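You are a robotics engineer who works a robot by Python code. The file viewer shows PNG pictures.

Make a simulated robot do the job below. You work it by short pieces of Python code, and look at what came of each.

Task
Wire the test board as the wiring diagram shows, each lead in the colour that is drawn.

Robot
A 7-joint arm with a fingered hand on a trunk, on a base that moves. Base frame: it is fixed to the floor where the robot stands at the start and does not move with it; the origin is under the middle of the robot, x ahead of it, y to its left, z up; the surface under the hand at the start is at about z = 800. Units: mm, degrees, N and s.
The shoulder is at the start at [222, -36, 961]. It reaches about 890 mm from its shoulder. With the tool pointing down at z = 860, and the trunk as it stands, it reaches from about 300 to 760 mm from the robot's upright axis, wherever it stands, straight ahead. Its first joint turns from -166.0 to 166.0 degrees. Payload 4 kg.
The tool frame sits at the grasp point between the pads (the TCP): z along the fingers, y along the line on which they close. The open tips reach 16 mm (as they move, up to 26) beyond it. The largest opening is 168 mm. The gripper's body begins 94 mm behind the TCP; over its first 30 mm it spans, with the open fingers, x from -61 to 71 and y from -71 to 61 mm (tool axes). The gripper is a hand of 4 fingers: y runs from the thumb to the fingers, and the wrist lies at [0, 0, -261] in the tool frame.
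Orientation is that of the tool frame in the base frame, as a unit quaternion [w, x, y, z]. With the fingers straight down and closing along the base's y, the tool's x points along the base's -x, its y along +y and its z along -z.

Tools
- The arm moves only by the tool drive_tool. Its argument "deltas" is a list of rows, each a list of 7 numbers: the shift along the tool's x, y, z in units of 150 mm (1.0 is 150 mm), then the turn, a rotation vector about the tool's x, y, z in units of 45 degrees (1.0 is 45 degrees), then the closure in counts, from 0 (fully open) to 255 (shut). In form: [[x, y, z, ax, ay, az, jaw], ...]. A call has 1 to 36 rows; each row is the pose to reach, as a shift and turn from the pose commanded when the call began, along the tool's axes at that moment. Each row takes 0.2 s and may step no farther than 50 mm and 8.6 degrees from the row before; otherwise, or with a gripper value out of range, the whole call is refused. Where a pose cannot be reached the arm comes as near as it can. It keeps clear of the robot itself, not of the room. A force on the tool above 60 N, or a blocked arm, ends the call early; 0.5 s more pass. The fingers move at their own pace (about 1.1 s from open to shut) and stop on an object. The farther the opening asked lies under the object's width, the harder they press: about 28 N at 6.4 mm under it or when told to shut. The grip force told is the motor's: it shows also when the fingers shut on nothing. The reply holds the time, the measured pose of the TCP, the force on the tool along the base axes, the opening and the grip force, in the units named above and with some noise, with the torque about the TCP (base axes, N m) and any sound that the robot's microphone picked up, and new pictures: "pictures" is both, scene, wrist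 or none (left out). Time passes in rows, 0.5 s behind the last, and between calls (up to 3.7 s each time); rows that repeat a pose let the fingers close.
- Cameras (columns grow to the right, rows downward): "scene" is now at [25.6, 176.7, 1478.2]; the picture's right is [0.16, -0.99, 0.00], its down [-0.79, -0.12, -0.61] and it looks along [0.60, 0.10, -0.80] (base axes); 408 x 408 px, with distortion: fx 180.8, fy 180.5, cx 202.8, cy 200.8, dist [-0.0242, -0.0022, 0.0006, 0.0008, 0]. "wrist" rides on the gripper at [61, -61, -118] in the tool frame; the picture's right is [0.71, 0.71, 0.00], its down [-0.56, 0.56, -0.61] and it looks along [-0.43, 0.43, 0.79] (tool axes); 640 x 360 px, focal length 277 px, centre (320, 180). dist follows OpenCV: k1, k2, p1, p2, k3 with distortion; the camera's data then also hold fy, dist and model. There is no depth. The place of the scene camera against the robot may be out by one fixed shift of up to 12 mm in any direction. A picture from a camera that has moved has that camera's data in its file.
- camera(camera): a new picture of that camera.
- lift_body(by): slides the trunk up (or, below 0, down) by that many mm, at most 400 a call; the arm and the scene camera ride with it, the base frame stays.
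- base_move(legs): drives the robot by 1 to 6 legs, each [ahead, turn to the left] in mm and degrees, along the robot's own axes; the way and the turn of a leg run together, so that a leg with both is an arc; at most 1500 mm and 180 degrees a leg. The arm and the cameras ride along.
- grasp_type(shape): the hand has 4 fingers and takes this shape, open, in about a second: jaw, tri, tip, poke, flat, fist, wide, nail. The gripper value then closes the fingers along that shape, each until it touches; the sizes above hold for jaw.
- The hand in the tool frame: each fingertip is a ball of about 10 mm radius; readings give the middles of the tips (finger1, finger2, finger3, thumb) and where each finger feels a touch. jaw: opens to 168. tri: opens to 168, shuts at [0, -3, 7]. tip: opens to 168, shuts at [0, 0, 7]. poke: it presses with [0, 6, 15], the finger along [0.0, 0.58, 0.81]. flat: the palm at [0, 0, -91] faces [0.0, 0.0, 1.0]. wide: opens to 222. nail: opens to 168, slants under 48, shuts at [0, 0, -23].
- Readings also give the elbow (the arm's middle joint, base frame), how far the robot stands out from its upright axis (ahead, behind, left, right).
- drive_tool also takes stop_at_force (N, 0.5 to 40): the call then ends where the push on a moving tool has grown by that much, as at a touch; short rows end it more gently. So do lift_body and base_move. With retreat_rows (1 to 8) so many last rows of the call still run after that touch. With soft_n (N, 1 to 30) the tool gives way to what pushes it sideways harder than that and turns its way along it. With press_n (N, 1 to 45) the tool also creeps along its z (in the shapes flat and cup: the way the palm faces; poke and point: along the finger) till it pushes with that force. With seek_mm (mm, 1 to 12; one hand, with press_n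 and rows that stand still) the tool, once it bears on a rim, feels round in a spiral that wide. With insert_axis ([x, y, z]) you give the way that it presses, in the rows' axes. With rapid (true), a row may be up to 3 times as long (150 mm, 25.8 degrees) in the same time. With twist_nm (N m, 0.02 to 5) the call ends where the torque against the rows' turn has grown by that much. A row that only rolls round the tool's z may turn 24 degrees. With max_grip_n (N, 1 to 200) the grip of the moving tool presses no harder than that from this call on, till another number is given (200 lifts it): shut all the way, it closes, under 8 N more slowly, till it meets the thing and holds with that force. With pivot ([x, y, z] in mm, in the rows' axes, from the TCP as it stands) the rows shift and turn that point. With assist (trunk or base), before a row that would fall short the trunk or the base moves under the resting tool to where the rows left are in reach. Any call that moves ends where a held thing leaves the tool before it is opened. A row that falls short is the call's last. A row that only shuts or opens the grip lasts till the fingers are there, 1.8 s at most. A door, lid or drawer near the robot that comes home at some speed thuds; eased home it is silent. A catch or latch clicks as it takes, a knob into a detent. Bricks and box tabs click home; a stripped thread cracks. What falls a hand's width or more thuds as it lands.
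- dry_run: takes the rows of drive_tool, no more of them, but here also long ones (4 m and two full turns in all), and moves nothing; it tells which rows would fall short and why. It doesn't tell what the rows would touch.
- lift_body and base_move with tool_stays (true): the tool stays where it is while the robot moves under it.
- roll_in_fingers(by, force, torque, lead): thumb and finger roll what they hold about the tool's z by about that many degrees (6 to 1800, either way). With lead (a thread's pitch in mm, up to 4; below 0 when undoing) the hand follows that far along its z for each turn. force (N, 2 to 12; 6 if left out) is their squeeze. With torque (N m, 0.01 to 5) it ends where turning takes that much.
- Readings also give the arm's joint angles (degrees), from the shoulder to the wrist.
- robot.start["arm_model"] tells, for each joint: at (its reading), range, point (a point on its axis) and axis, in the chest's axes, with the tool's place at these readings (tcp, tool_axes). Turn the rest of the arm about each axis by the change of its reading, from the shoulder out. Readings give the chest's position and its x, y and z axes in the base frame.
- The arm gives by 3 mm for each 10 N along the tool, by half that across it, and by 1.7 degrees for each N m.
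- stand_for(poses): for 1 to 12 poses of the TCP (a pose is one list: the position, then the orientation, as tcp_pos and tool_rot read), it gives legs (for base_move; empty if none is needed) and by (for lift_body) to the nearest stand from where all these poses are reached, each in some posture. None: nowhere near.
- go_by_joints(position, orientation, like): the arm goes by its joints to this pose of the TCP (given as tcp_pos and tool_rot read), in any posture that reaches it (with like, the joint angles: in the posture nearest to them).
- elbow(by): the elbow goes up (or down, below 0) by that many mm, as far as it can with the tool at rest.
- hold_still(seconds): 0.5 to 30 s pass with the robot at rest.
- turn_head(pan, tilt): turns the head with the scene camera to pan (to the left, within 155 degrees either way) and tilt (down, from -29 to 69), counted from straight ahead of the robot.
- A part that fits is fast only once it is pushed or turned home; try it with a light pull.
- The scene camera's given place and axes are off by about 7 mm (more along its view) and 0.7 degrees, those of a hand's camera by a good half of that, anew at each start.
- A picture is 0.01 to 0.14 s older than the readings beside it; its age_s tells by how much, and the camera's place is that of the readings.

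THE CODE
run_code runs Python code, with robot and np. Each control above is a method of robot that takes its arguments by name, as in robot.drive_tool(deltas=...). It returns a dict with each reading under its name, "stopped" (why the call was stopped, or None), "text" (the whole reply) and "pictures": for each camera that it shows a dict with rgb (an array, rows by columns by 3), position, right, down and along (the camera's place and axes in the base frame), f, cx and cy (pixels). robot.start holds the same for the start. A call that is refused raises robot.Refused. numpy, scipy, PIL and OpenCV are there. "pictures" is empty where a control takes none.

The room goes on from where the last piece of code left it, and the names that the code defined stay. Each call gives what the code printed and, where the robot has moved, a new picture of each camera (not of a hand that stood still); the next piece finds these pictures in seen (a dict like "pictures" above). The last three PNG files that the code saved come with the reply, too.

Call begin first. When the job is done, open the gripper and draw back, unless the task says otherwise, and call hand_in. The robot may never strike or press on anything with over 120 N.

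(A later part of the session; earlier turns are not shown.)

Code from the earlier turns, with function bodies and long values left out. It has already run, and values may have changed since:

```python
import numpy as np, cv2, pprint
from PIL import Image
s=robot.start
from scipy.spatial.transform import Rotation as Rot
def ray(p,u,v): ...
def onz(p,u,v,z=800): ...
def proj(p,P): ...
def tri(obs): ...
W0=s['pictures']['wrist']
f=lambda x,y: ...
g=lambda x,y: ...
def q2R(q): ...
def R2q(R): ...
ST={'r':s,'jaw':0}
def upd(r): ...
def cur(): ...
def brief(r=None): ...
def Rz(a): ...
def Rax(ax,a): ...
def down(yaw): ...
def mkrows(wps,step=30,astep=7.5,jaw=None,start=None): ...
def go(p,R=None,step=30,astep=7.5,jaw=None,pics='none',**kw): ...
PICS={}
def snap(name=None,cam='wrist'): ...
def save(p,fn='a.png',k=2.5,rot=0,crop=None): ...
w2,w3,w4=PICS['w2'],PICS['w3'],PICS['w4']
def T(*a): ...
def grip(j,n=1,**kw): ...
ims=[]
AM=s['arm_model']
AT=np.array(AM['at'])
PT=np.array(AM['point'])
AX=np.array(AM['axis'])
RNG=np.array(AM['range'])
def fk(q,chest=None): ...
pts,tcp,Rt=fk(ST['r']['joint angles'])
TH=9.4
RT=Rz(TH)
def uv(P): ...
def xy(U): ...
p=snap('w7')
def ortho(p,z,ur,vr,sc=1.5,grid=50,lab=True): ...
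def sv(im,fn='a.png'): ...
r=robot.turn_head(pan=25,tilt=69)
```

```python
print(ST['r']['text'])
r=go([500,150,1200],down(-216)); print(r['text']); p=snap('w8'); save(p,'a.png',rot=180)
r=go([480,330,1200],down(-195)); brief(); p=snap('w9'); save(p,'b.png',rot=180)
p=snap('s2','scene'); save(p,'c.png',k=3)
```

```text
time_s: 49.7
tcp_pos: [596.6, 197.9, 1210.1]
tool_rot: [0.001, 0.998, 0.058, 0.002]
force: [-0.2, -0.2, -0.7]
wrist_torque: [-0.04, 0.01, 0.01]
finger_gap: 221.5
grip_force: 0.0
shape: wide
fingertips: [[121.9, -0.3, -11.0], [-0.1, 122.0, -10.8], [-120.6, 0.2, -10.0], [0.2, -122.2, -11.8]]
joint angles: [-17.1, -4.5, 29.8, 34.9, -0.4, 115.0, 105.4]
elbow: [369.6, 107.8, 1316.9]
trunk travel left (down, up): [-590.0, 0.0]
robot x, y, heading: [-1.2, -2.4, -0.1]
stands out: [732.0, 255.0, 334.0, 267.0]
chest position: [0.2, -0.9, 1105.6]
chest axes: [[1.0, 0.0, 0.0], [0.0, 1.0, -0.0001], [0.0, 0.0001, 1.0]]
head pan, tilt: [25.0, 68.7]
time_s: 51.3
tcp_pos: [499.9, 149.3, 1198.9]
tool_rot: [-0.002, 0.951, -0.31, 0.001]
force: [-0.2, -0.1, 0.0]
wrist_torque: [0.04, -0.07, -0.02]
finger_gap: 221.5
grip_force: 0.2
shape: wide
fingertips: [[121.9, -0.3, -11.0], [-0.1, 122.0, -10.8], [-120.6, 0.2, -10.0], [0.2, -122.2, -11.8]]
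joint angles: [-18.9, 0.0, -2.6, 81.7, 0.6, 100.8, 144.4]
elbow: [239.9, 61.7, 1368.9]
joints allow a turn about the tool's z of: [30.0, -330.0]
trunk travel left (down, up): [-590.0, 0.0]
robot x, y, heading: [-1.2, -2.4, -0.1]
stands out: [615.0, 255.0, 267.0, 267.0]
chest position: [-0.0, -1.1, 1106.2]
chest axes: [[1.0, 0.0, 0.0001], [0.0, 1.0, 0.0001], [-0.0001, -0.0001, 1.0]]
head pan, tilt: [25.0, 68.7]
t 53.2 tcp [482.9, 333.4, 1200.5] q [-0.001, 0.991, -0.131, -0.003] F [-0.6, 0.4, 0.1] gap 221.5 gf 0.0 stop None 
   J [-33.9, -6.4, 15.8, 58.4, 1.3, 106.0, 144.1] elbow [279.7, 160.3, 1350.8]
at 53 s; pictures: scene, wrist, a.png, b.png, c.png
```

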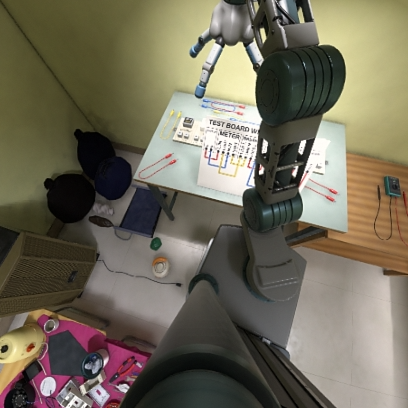

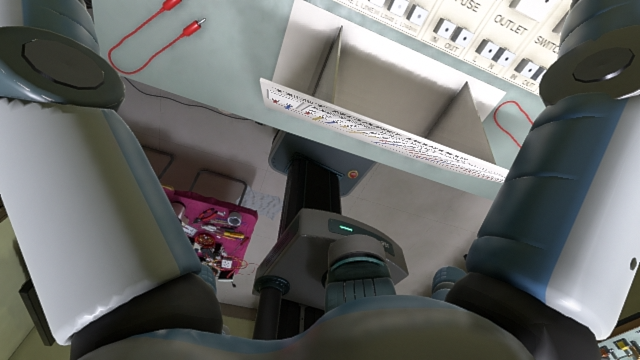

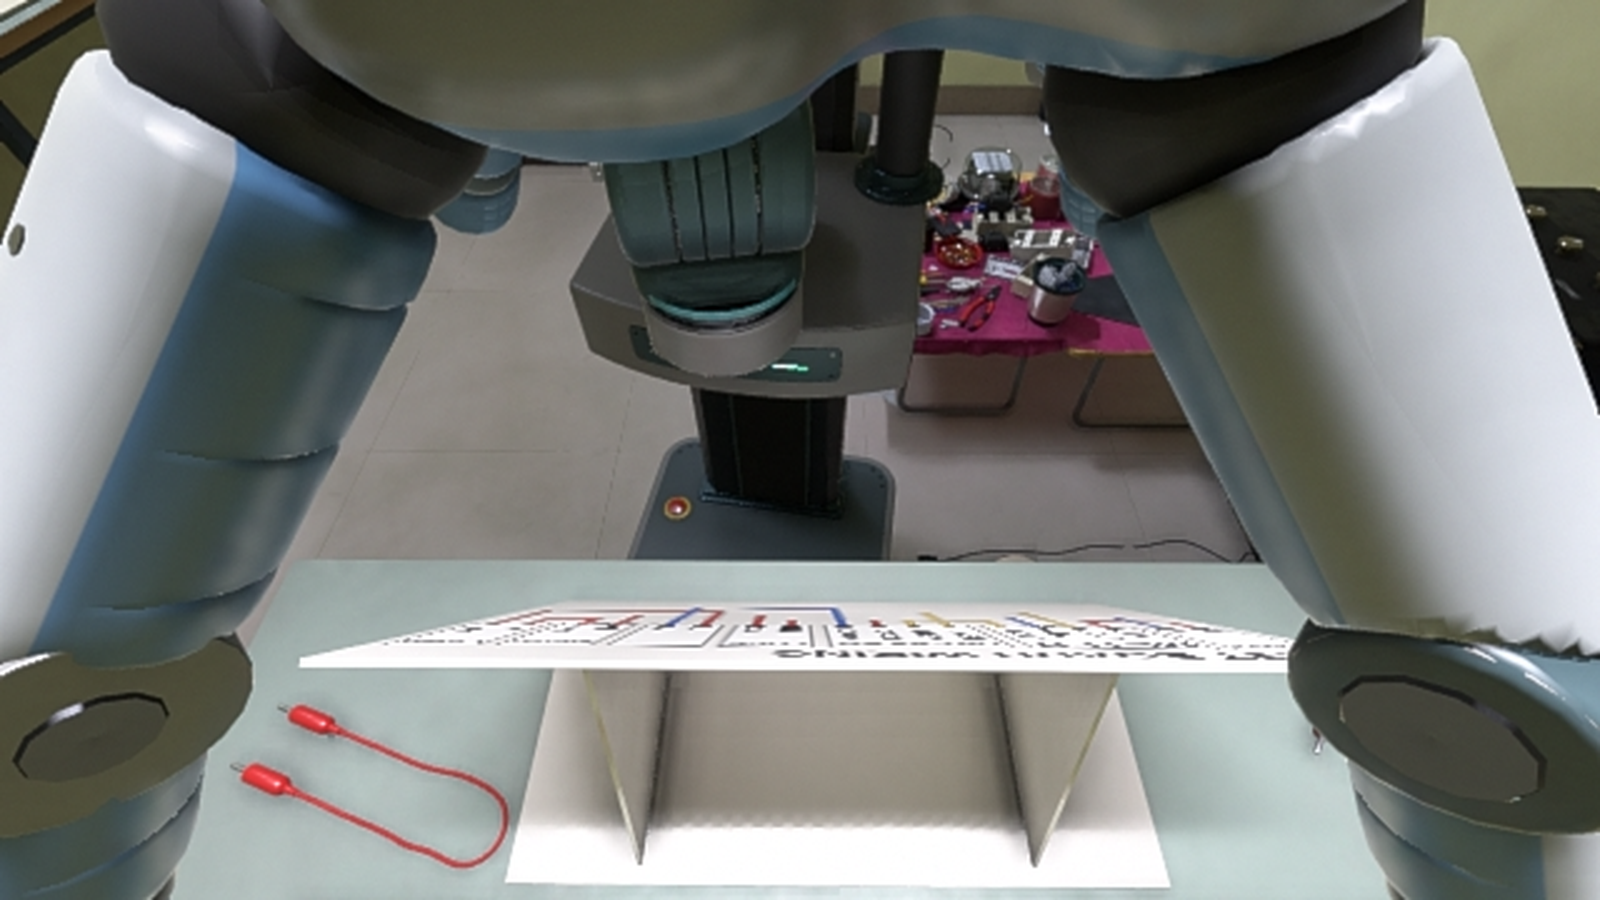

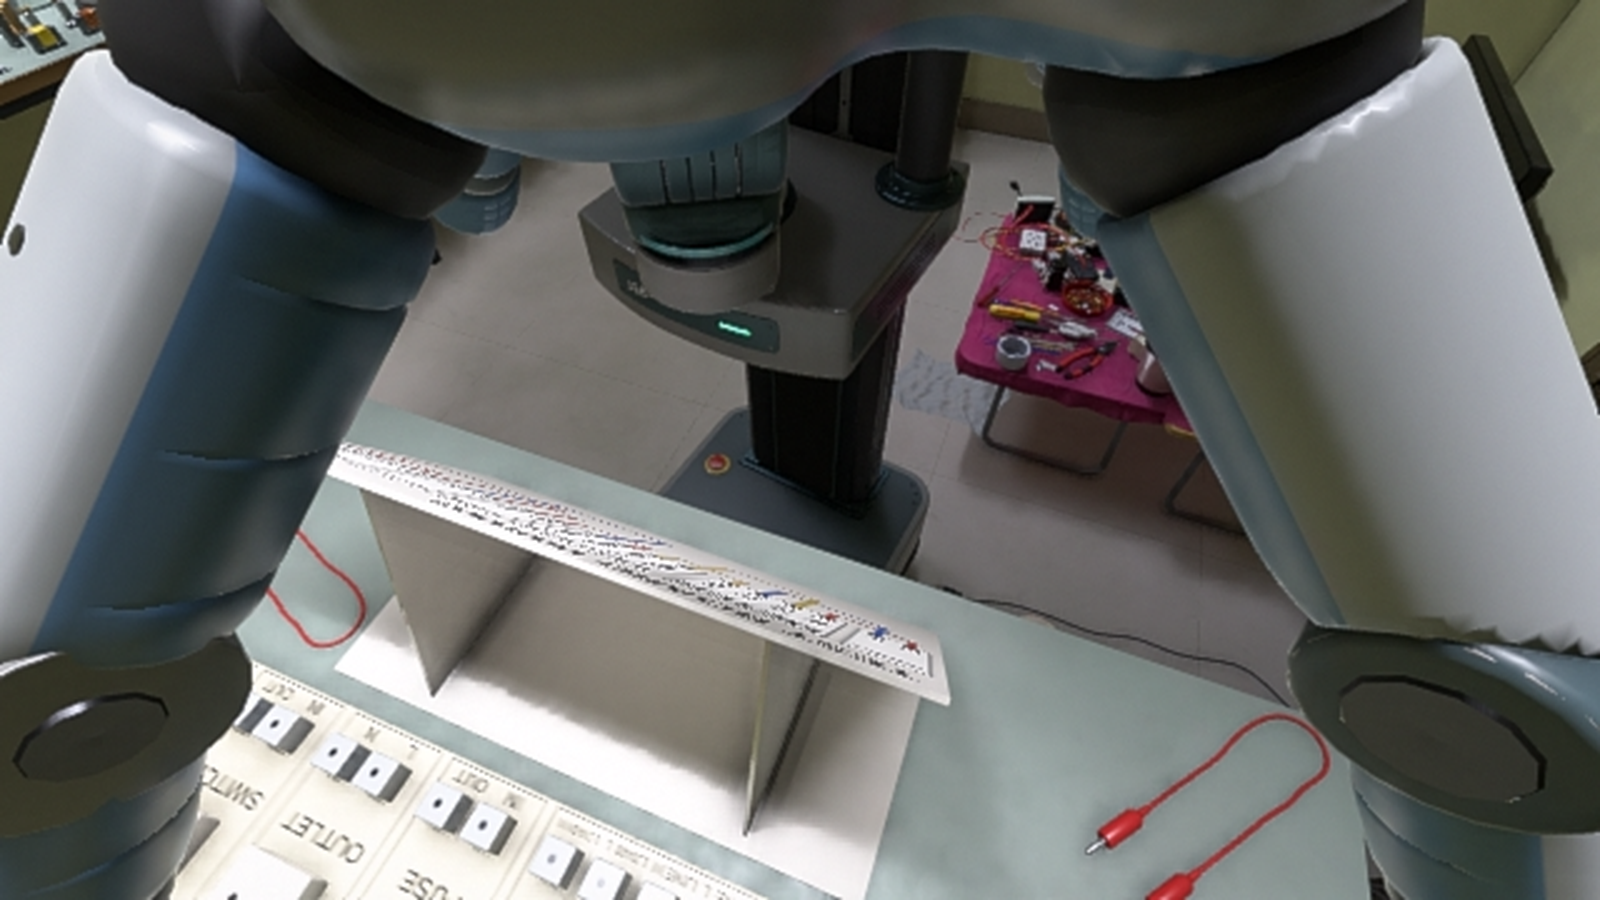

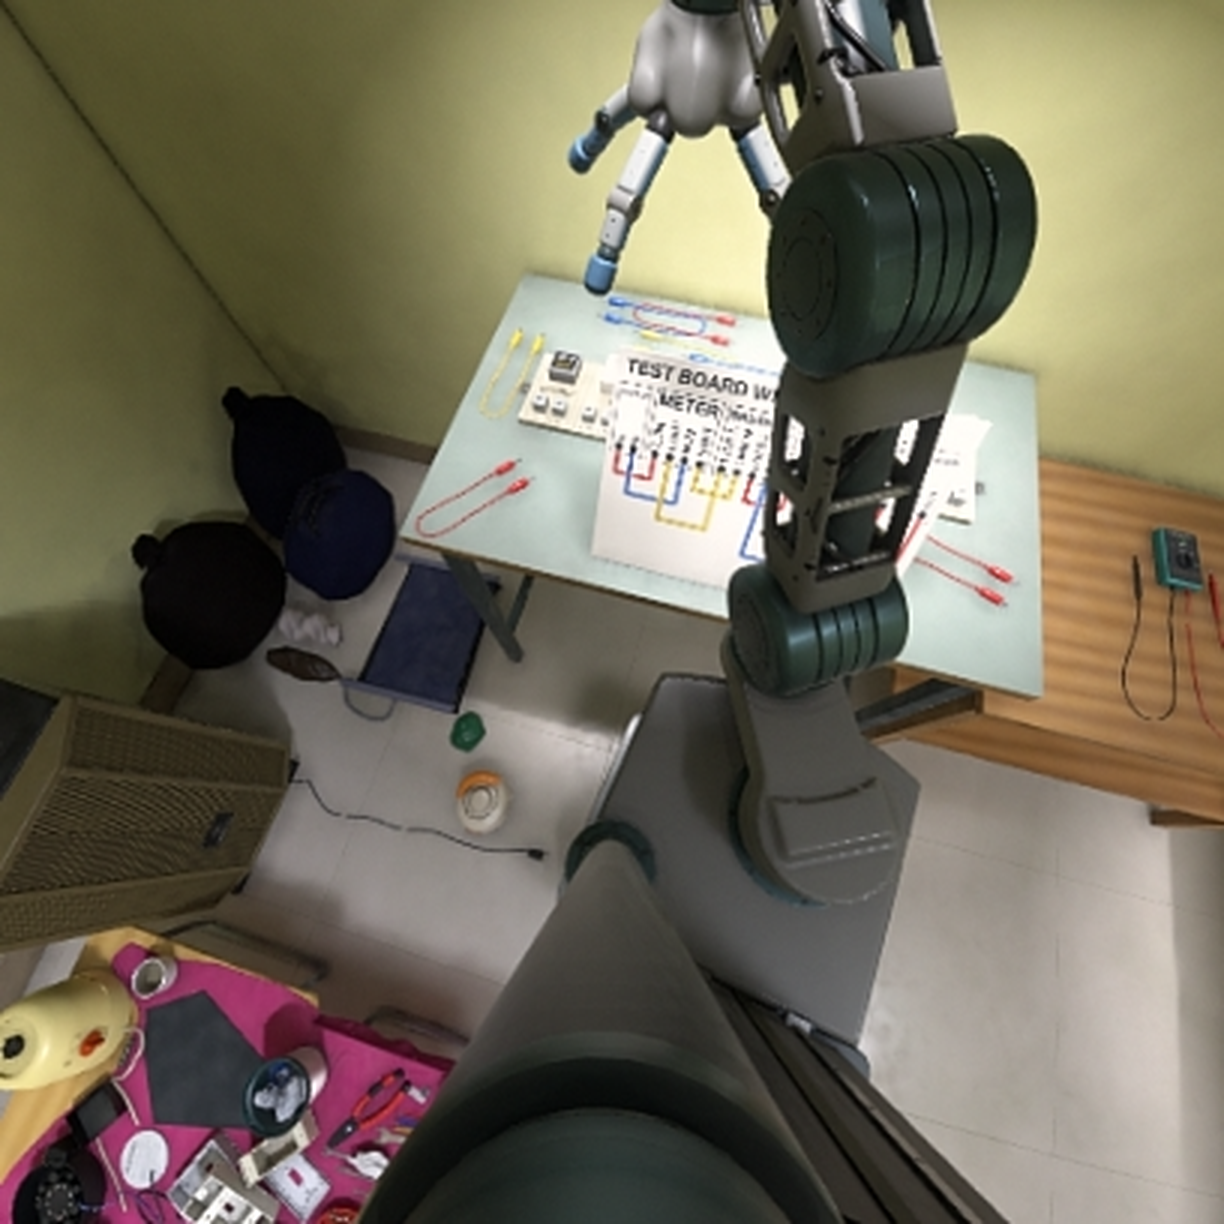

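```python
w7,w8,w9,s2=PICS['w7'],PICS['w8'],PICS['w9'],PICS['s2']
def TU(n,*a):
    X,res=T(*a); print(n,'xy',X,'uv',uv(X),res)
TU('shelf R top',(w8,571,283),(w9,580,213),(w7,968,211))
TU('shelf R bot',(w8,590,349),(w9,597,280),(w7,957,275))
TU('shelf L top',(w8,915,322),(w9,851,310))
TU('shelf L bot',(w8,905,388),(w9,846,377))
print('shelf L top from scene',onz(s2,662/3,675/3,946),onz(s2,920/3,785/3,946))
TU('card TR',(w8,301,665),(w7,657,304),(w3,897,530))
TU('card TL',(w9,949,703),(w3,20,525),(W0,487,210))
TU('gusset R',(w8,641,862),(w9,433,695),(w7,751,622))
TU('gusset L',(w8,1034,864),(w9,746,835),(w7,1027,868))
TU('foot R',(w8,505,882),(w9,335,668),(w7,673,567))
TU('estop',(w8,678,508),(w9,716,464),(w7,958,472))
TU('led',(w8,790,367),(w9,735,328),(w7,1107,364))
for n,x,y in [('card BR',567,601),('card BL',1110,604),('table FR',301,561)]: print(n,uv(onz(w8,*g(x,y),800)))
for n,x,y in [('table FL',402,538),('table FR',1040,695)]: print(n,uv(onz(s2,x/3,y/3,800)))
print(uv(onz(w9,*g(1120,833),807)),uv(onz(w9,*g(1170,890),807)))
# link1 front bottom
for z in (946,960,980): print(z,uv(onz(w8,*g(725,375),z)))
```

```text
shelf R top xy [ 146.8 -101.9  933.3] uv [ 128.2 -124.5  933.3] [2.2, 0.9, 1.5]
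shelf R bot xy [ 147.1 -102.   855.7] uv [ 128.5 -124.6  855.7] [2.4, 2.7, 1.5]
shelf L top xy [148.9 192.3 937.1] uv [178.3 165.4 937.1] [1.5, 1.5]
shelf L bot xy [150.8 193.6 860.5] uv [180.4 166.4 860.5] [1.2, 1.2]
shelf L top from scene [149.3 196.3 946. ] [154.4 -86.8 946. ]
card TR xy [ 518.2  -34.  1057.4] uv [ 505.7 -118.2 1057.4] [2.9, 1.4, 4.3]
card TL xy [ 451.2  385.  1061.8] uv [ 508.   306.2 1061.8] [5.8, 3.8, 2.5]
gusset R xy [539.1  56.9 802.2] uv [541.1 -31.9 802.2] [1.5, 1.1, 2.2]
gusset L xy [500.8 306.7 804.5] uv [544.2 220.8 804.5] [2.2, 1.5, 3.2]
foot R xy [561.8 -25.9 799.1] uv [ 550.1 -117.4  799.1] [1.6, 0.7, 2.2]
estop xy [ -56.8 -153.9  263.4] uv [ -81.1 -142.6  263.4] [1.7, 1.7, 2.7]
led xy [178.8  95.3 897.9] uv [192.   64.8 897.9] [1.3, 1.0, 2.3]
card BR [ 357.3 -117.3  800. ]
card BL [363.6 320.4 800. ]
table FR [ 319.2 -347.   800. ]
table FL [317.2 591.2 800. ]
table FR [ 327.6 -338.6  800. ]
[459.1 449.8 807. ] [481.  481.8 807. ]
946 [247.4  15.9 946. ]
960 [260.9  17.8 960. ]
980 [280.2  20.5 980. ]
at 53 s; pictures: none, as the robot has not moved
```

```python
TU('pink corner',(w9,958,365),(w8,880,340))
for z in (400,500,600): print(z,uv(onz(s2,320/3,1020/3,z)),uv(onz(s2,440/3,1075/3,z)), uv(onz(w9,*g(958,365),z)))
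print('pink leg',uv(onz(w9,*g(985,440),0)),uv(onz(w8,*g(905,410),0)))
r=go([470,-60,1220],down(-100)); brief()
```

```text
pink corner xy [-433.   168.6  367.4] uv [-399.6  237.   367.4] [3.4, 3.4]
400 [-436.8  579.7  400. ] [-451.   349.4  400. ] [-360.2  238.6  400. ]
500 [-395.3  544.7  500. ] [-408.3  335.   500. ] [-254.4  243.1  500. ]
600 [-353.9  509.8  600. ] [-365.6  320.5  600. ] [-148.6  247.5  600. ]
pink leg [-551.3  339.     0. ] [-540.7  346.     0. ]
t 56.7 tcp [465.7, -59.7, 1220.0] q [0.001, 0.765, 0.644, 0.002] F [-0.5, -0.3, 0.2] gap 221.5 gf 0.0 stop None 
   J [22.4, -23.2, -11.0, 85.7, 0.3, 105.1, 10.3] elbow [197.6, -61.4, 1369.8]
at 57 s; pictures: scene, wrist
```

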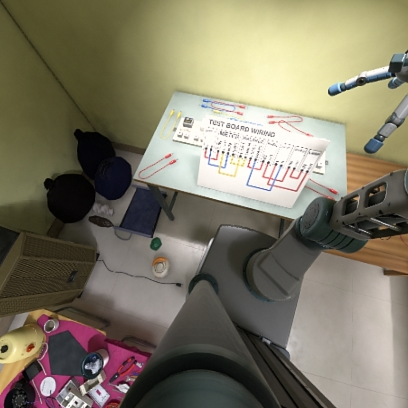

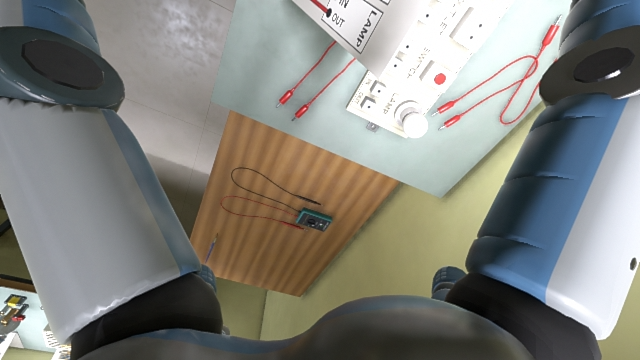

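```python
r=upd(robot.base_move(legs=[[0,49]])); print(r['stopped'],r['robot x, y, heading'])
r=upd(robot.base_move(legs=[[170,0]])); print(r['text'])
r=upd(robot.turn_head(pan=-35,tilt=60)); save(r['pictures']['scene'],'a.png',k=3)
print(uv(fk(r['joint angles'])[0]))
```

```text
None [1.4, -0.4, 48.4]
time_s: 61.0
tcp_pos: [467.4, 438.3, 1219.5]
tool_rot: [-0.001, 0.433, 0.901, 0.001]
force: [0.7, -0.1, -0.3]
wrist_torque: [-0.03, 0.03, -0.03]
finger_gap: 221.5
grip_force: 0.1
shape: wide
fingertips: [[121.9, -0.3, -11.0], [-0.1, 122.0, -10.8], [-120.6, 0.2, -10.0], [0.2, -122.2, -11.8]]
joint angles: [22.3, -23.2, -11.0, 85.8, 0.2, 105.0, 10.6]
elbow: [291.5, 232.8, 1369.7]
trunk travel left (down, up): [-590.0, 0.0]
robot x, y, heading: [114.1, 129.5, 48.3]
stands out: [602.0, 258.0, 267.0, 267.0]
chest position: [112.7, 128.2, 1106.1]
chest axes: [[0.6628, 0.7488, -0.0006], [-0.7488, 0.6628, 0.0], [0.0004, 0.0005, 1.0]]
head pan, tilt: [25.0, 68.7]
[[ 179.9  145.1  946.5]
 [ 338.7  193.1 1026.5]
 [ 338.7  193.1 1106.3]
 [ 327.5  183.6 1370.6]
 [ 476.6  308.8 1460.8]
 [ 532.2  355.  1480.4]
 [ 532.3  355.2 1410.4]]
at 63 s; pictures: scene, wrist, a.png
```

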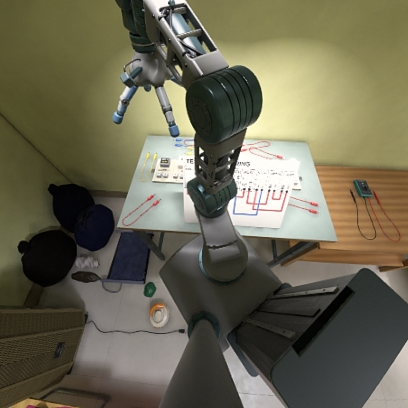

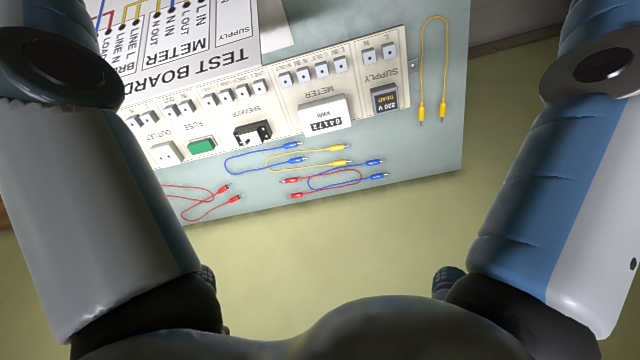

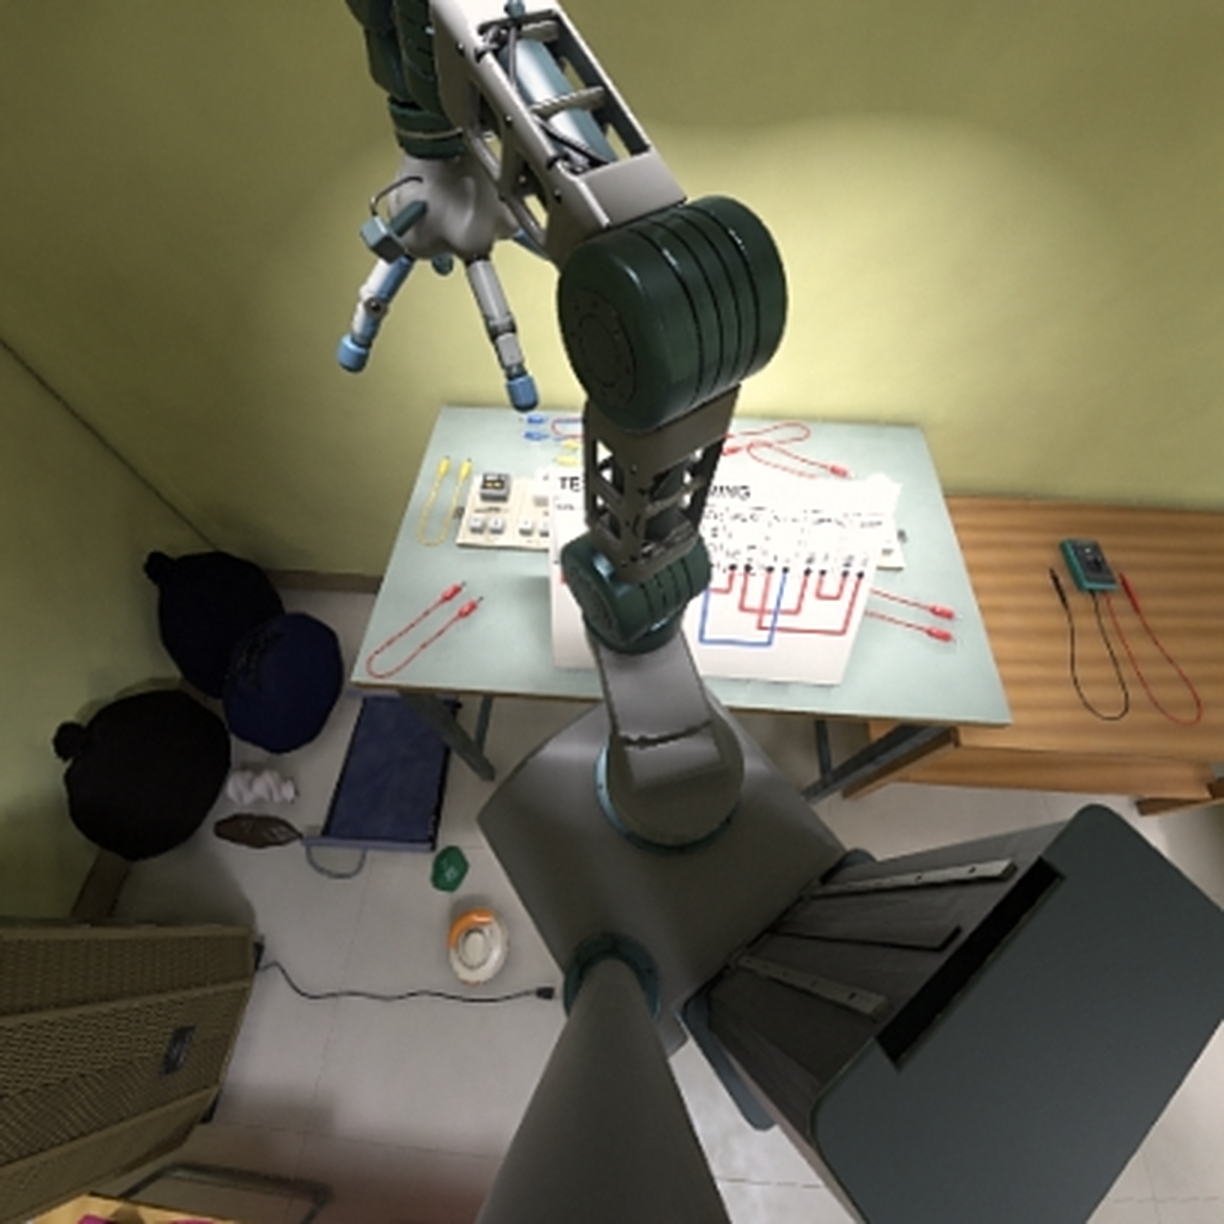

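```python
def dU(yaw): return down(yaw+TH)   # yaw in table axes; 0: tool x -> -u, tool y -> +v
def ik(q0,p,R,it=30):
    q=np.array(q0,float)
    for _ in range(it):
        pts,t,Rt=fk(q); e=np.r_[p-t,300*Rot.from_matrix(R@Rt.T).as_rotvec()]
        if np.linalg.norm(e)<0.5: break
        J=np.zeros((6,7))
        for i in range(7):
            q2=q.copy(); q2[i]+=0.1; _,t2,R2=fk(q2); J[:,i]=np.r_[t2-t,300*Rot.from_matrix(R2@Rt.T).as_rotvec()]/0.1
        q=np.clip(q+np.clip(J.T@np.linalg.solve(J@J.T+0.3*np.eye(6),e),-10,10),RNG[:,0],RNG[:,1])
    return q,np.linalg.norm(e)
def finger_pts(tip):
    tip=np.array(tip,float); r=np.hypot(*tip[:2]); e=np.r_[tip[:2]/max(r,1e-6),0]
    b=np.array([45.,-97]); t=np.array([r,tip[2]]); d=np.linalg.norm(t-b); l1,l2=58,60
    a=(l1*l1-l2*l2+d*d)/(2*d); h=np.sqrt(max(l1*l1-a*a,0)); n=(t-b)/d; k=b+a*n+h*np.array([n[1],-n[0]])
    out=[b+(k-b)*f for f in (0,.33,.66,1)]+[k+(t-k)*f for f in (.2,.4,.6,.8,1)]
    return [(e*o[0]+[0,0,o[1]], 10 if i>=6 else 12) for i,o in enumerate(out)]
def hand_spheres(tips=None):
    tips=ST['r']['fingertips'] if tips is None else tips
    S=[]
    for i,t in enumerate(tips): S+=[(c,r,'f%d'%i) for c,r in finger_pts(t)]
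    S+=[(np.array(c,float),r,n) for c,r,n in [((35,0,-120),30,'palm'),((-35,0,-120),30,'palm'),((0,35,-120),30,'palm'),((0,-35,-120),30,'palm'),((0,0,-150),45,'palm'),((0,0,-190),42,'neck'),((0,0,-225),52,'wrist'),((0,0,-261),68,'wrist'),((64,-64,-124),22,'cam'),((55,-55,-150),22,'cam')]]
    return S
def dbox(P,lo,hi): return np.linalg.norm(np.maximum(np.maximum(np.array(lo)-P,P-np.array(hi)),0),axis=1)
def dseg2(P2,a,b):
    a=np.array(a,float);b=np.array(b,float); t=np.clip((P2-a)@(b-a)/((b-a)@(b-a)),0,1); return np.linalg.norm(P2-a-t[:,None]*(b-a),axis=1)
BOX={'board':((565,-252,700),(720,507,815)),'socks':((578,-228,700),(604,478,836)),'supply':((652,430,700),(708,485,850)),'meter':((650,285,700),(712,390,852)),'breaker':((660,135,700),(703,215,858)),
 'fuse':((662,25,700),(697,85,835)),'outlet':((652,-60,700),(708,-5,837)),'switch':((652,-142,700),(708,-98,840)),'lamp':((648,-232,700),(712,-170,900)),'foot':((360,-120,700),(553,312,804)),'table':((318,-347,700),(910,595,800)),'wall':((918,-2000,0),(1200,2000,3000))}
def dists(P):
    D={k:dbox(P,*b) for k,b in BOX.items()}
    D['card']=np.hypot(dseg2(P[:,[0,2]],(360,800),(506,1064)),np.maximum(np.maximum(-122-P[:,1],P[:,1]-314),0))-3
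    for n,v in (('gusR',-31),('gusL',221)):
        dd=dseg2(P[:,[0,2]],(545,802),(470,1000)); ins=((P[:,0]-545)*198+(P[:,2]-802)*75<0)&(P[:,2]<1000)&((P[:,0]-360)*264-(P[:,2]-800)*146>0); dd[ins]=0
        D[n]=np.hypot(dd,P[:,1]-v)-2
    return D
def clear(p,R,q=None,tips=None,skip=()):
    S=hand_spheres(tips); C=[p+R@c for c,_,_ in S]; rad=[r for _,r,_ in S]; nm=[n for _,_,n in S]
    if q is not None:
        pts,_,_=fk(q)
        for a,b,r,n in [(pts[1]+[0,0,-10],pts[2],65,'shoulder'),(pts[2],pts[3],58,'upper'),(pts[3],pts[5],60,'fore')]:
            for f_ in np.linspace(0,1,9): C.append(a+(b-a)*f_); rad.append(r); nm.append(n)
    D=dists(uv(np.array(C))); out=[]
    for k,d in D.items():
        if k in skip: continue
        d=d-np.array(rad); i=int(np.argmin(d)); out.append((round(float(d[i]),1),k,nm[i]))
    return sorted(out)
def check(wps,tips=None,skip=(),step=25,verbose=True):
    q=np.array(ST['r']['joint angles'],float); pa,Ra=cur(); worst={}; emax=0
    for pb,Rb in wps:
        Rb=Ra if Rb is None else Rb; rv=Rot.from_matrix(Ra.T@Rb).as_rotvec()
        n=max(1,int(np.ceil(max(np.linalg.norm(pb-pa)/step,np.degrees(np.linalg.norm(rv))/10))))
        for i in range(1,n+1):
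            p=pa+(pb-pa)*i/n; R=Ra@Rot.from_rotvec(rv*i/n).as_matrix(); q,e=ik(q,p,R); emax=max(emax,e)
            for d,k,nm in clear(p,R,q,tips,skip):
                if k not in worst or d<worst[k][0]: worst[k]=(d,k,nm)
        pa,Ra=pb,Rb
    w=sorted(worst.values())
    if verbose: print('check',w[:3],'ikerr',round(emax,1),'q',q)
    return w[0][0],emax,w
def goU(U,R=None,margin=8,skip=(),tips=None,verbose=False,**kw):
    if np.isscalar(R): R=dU(R)
    p=xy(U); d,e,w=check([(p,R)],tips,skip,verbose=verbose)
    if d<margin or e>3: raise RuntimeError(f'unsafe {w[:3]} ik {e}')
    r=go(p,R,**kw); pc,Rc=cur()
    ae=0 if R is None else np.degrees(np.linalg.norm(Rot.from_matrix(Rc.T@R).as_rotvec()))
    if not r['stopped'] and (np.linalg.norm(pc-p)>6 or ae>2): print(r['text']); raise RuntimeError('fell short')
    return r
def where():
    p,R=cur(); r=ST['r']; Ru=RT.T@R
    print('t',r['time_s'],'U',uv(p),'yaw',round(np.degrees(np.arctan2(-Ru[1,0],-Ru[0,0])),1),'zaxis',np.round(Ru[:,2]*57.3,1),'F',uv(r['force']),'gap',r['finger_gap'],'gf',r['grip_force'],'J',r['joint angles'],'trunk',r['trunk travel left (down, up)'][1],clear(p,R,r['joint angles'])[:2])
goU([620,420,1150],-45); where()
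goU([600,450,1000],-45); where(); p=snap('c1'); save(p,'a.png',rot=180)
goU([660,420,960],-135); where(); p=snap('c2'); save(p,'b.png',rot=180)
goU([680,330,980],-225); where(); p=snap('c3'); save(p,'c.png',rot=180)
```

```text
t 64.1 U [ 618.7  419.8 1151. ] yaw -44.9 zaxis [  0.   -0.2 -57.3] F [-0.5  0.8  0.5] gap 221.5 gf 0.1 J [22.3, -22.1, 9.6, 77.0, -0.2, 93.6, -5.9] trunk 0.0 [(55.8, 'card', 'shoulder'), (68.6, 'gusL', 'shoulder')]
t 65.8 U [602.9 450.1 999.3] yaw -45.1 zaxis [  0.1   0.1 -57.3] F [-1.  -1.  -0.2] gap 221.5 gf 0.0 J [24.1, -29.8, 14.1, 101.6, 0.0, 64.4, 0.0] trunk 0.0 [(47.8, 'card', 'f3'), (68.1, 'gusL', 'shoulder')]
t 68.7 U [658.4 421.6 960.8] yaw -135.0 zaxis [  0.   -0.1 -57.3] F [ 0.8 -0.5 -1.1] gap 221.5 gf 0.0 J [15.8, -9.5, 20.5, 100.7, 0.2, 58.8, 77.7] trunk 0.0 [(61.3, 'card', 'shoulder'), (72.3, 'gusL', 'shoulder')]
t 71.7 U [680.2 330.1 980. ] yaw 134.7 zaxis [ -0.2  -0.  -57.3] F [-0.4  0.7  0.4] gap 221.5 gf 0.1 J [12.8, 8.8, 14.9, 104.5, 0.0, 60.5, 152.7] trunk 0.0 [(64.2, 'card', 'shoulder'), (75.4, 'gusL', 'shoulder')]
at 72 s; pictures: scene, wrist, a.png, b.png, c.png
```

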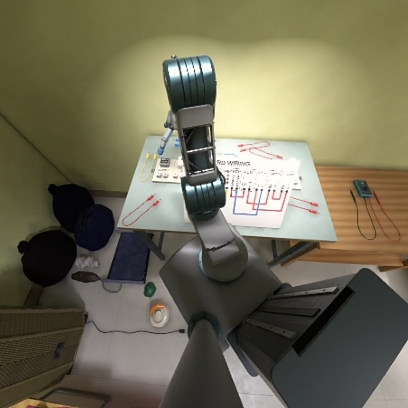

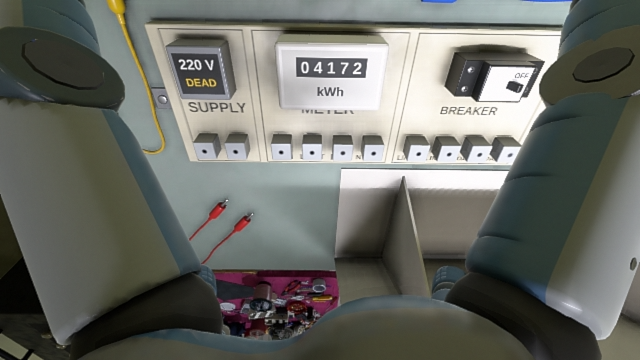

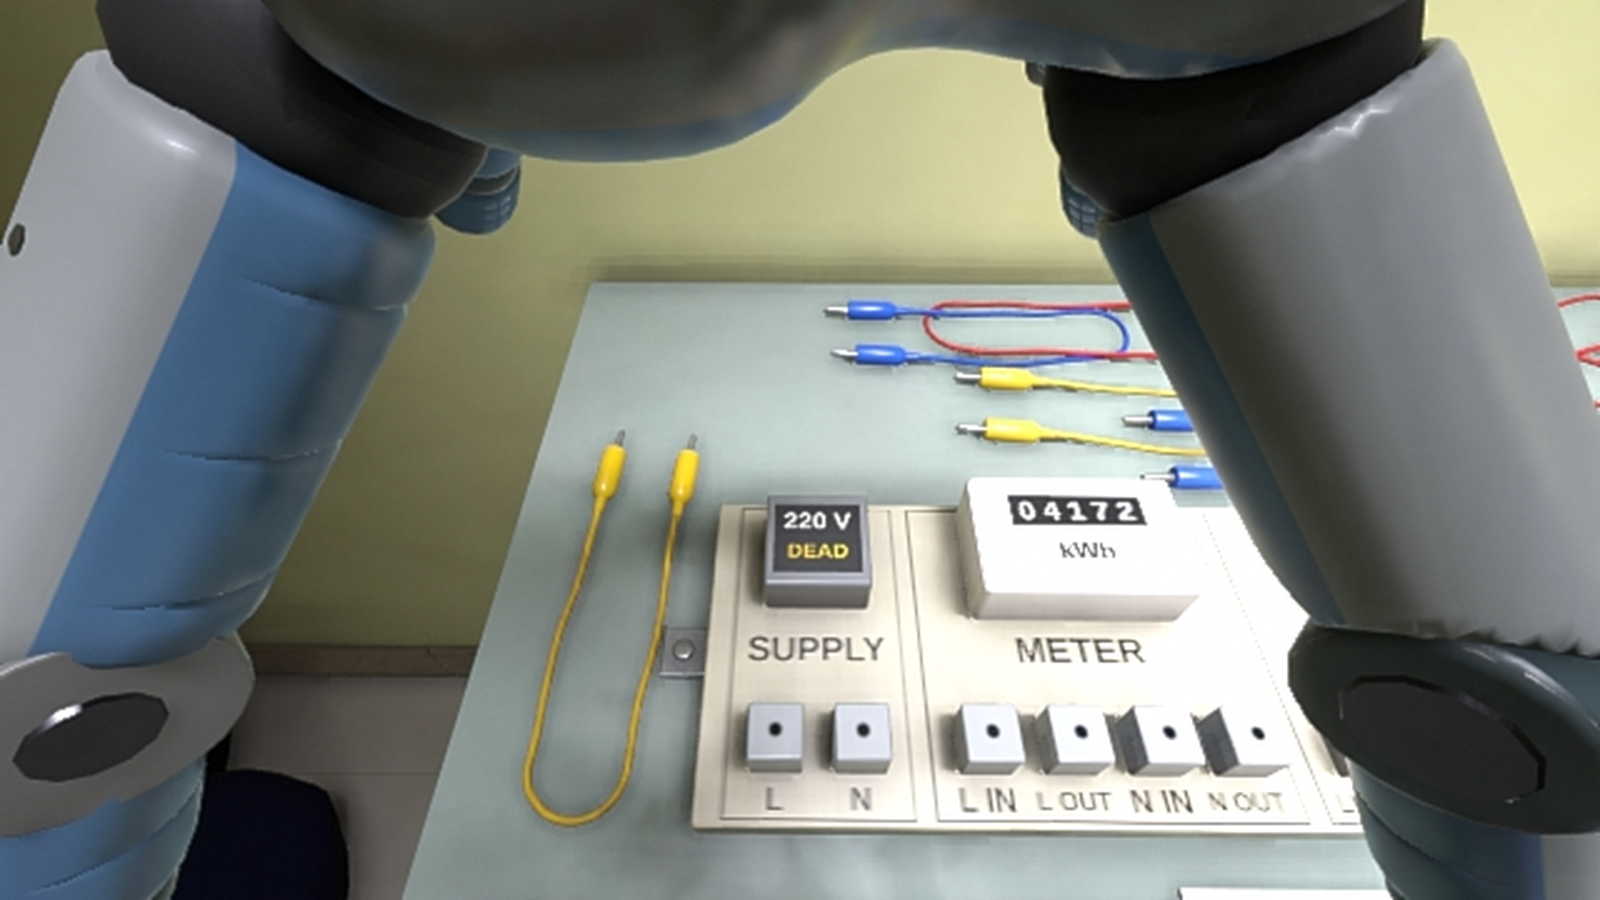

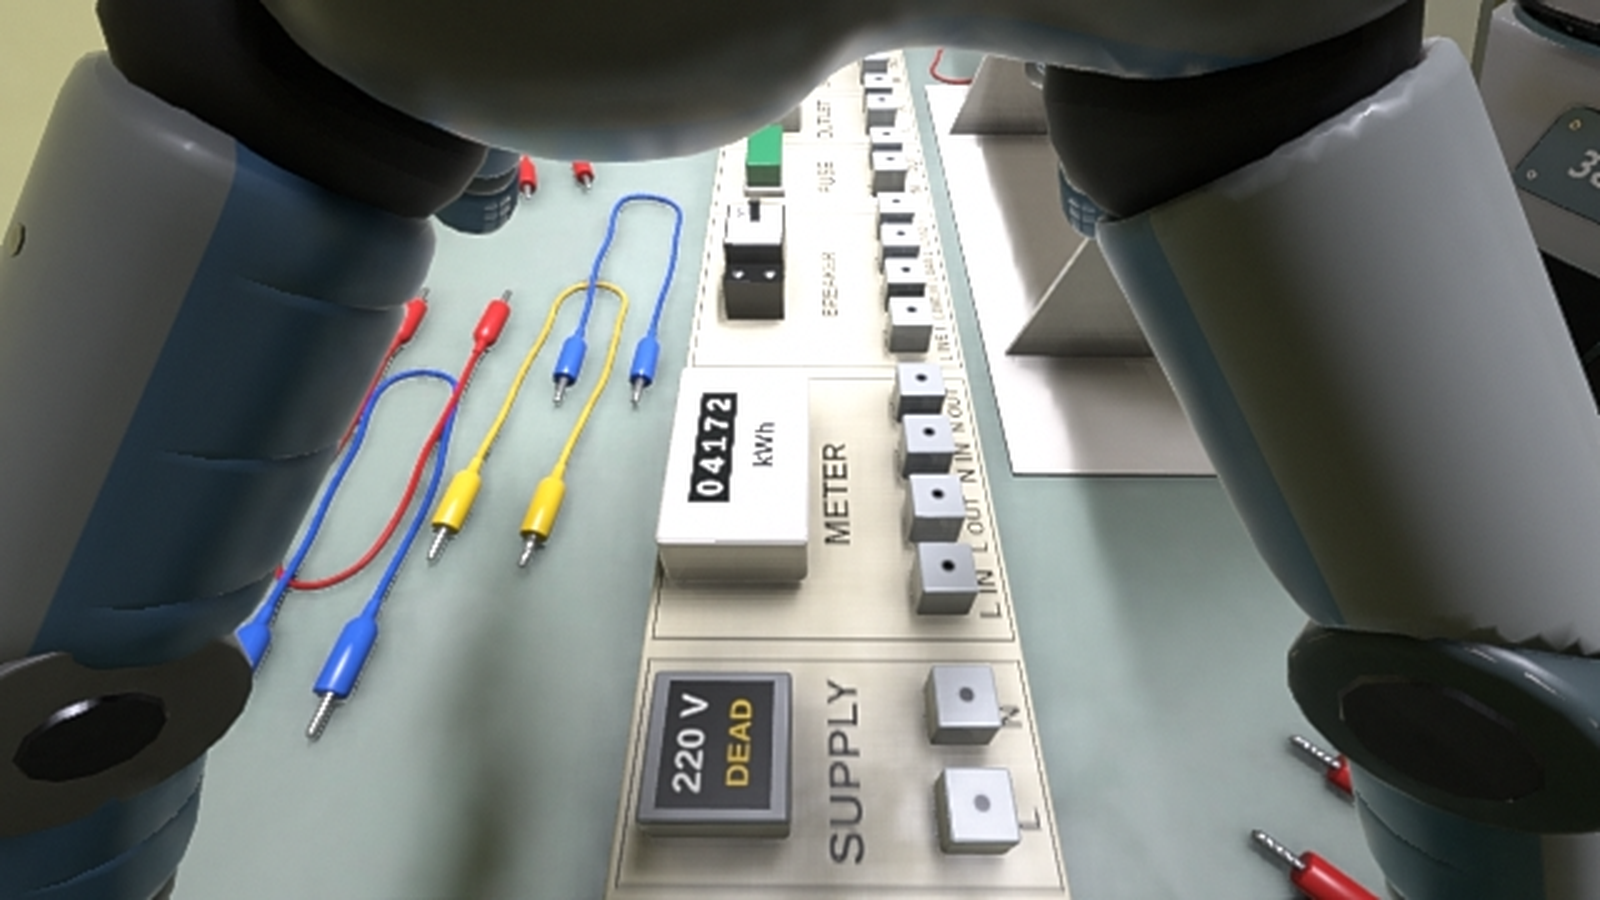

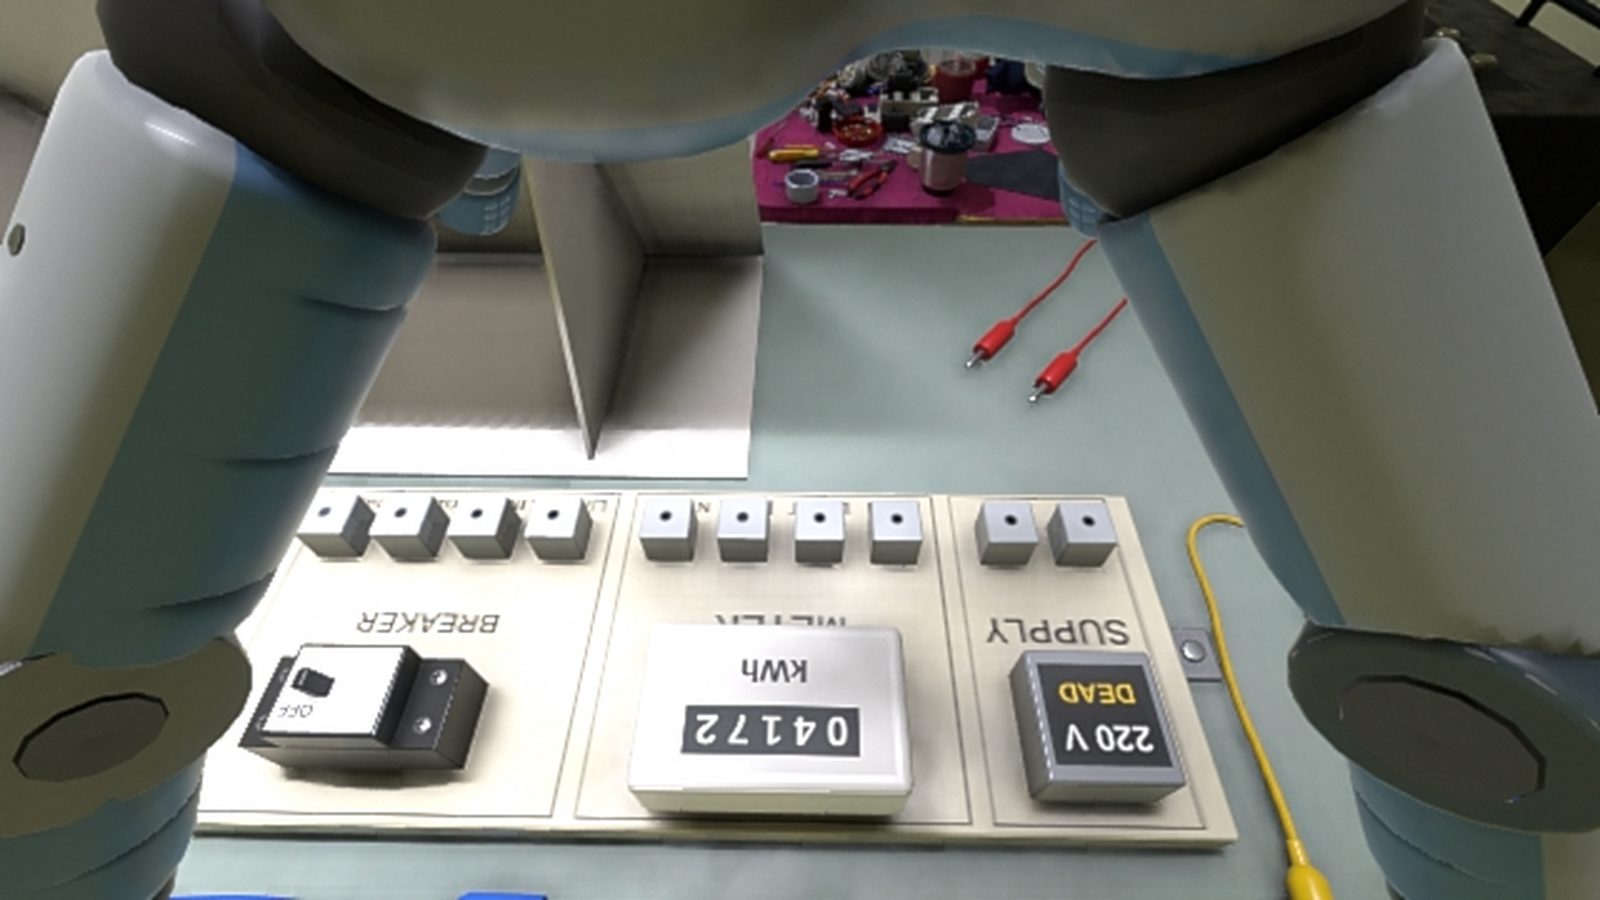

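```python
goU([680,100,980],-225); p=snap('c4')
goU([680,-100,980],-225); p=snap('c5')
goU([680,-60,990],-135); p=snap('c6'); save(p,'a.png',rot=180)
goU([635,-100,980],-45); where(); p=snap('c7'); save(p,'b.png',rot=180)
goU([635,150,970],-45); where(); p=snap('c8'); save(p,'c.png',rot=180)
```

```text
t 81.4 U [ 635.  -100.1  980.6] yaw -44.9 zaxis [  0.2  -0.1 -57.3] F [0.5 0.7 0.6] gap 221.5 gf 0.2 J [77.5, -14.7, 11.9, 108.4, -0.1, 59.5, -68.6] trunk 0.0 [(30.4, 'card', 'cam'), (60.2, 'gusR', 'f0')]
t 83.7 U [635.1 148.6 971. ] yaw -45.3 zaxis [  0.2  -0.1 -57.3] F [0.2 0.1 0.9] gap 221.5 gf 0.0 J [54.6, -24.9, 1.9, 123.1, 0.2, 54.8, -35.5] trunk 0.0 [(23.9, 'card', 'cam'), (56.9, 'gusL', 'f0')]
at 84 s; pictures: scene, wrist, a.png, b.png, c.png
```

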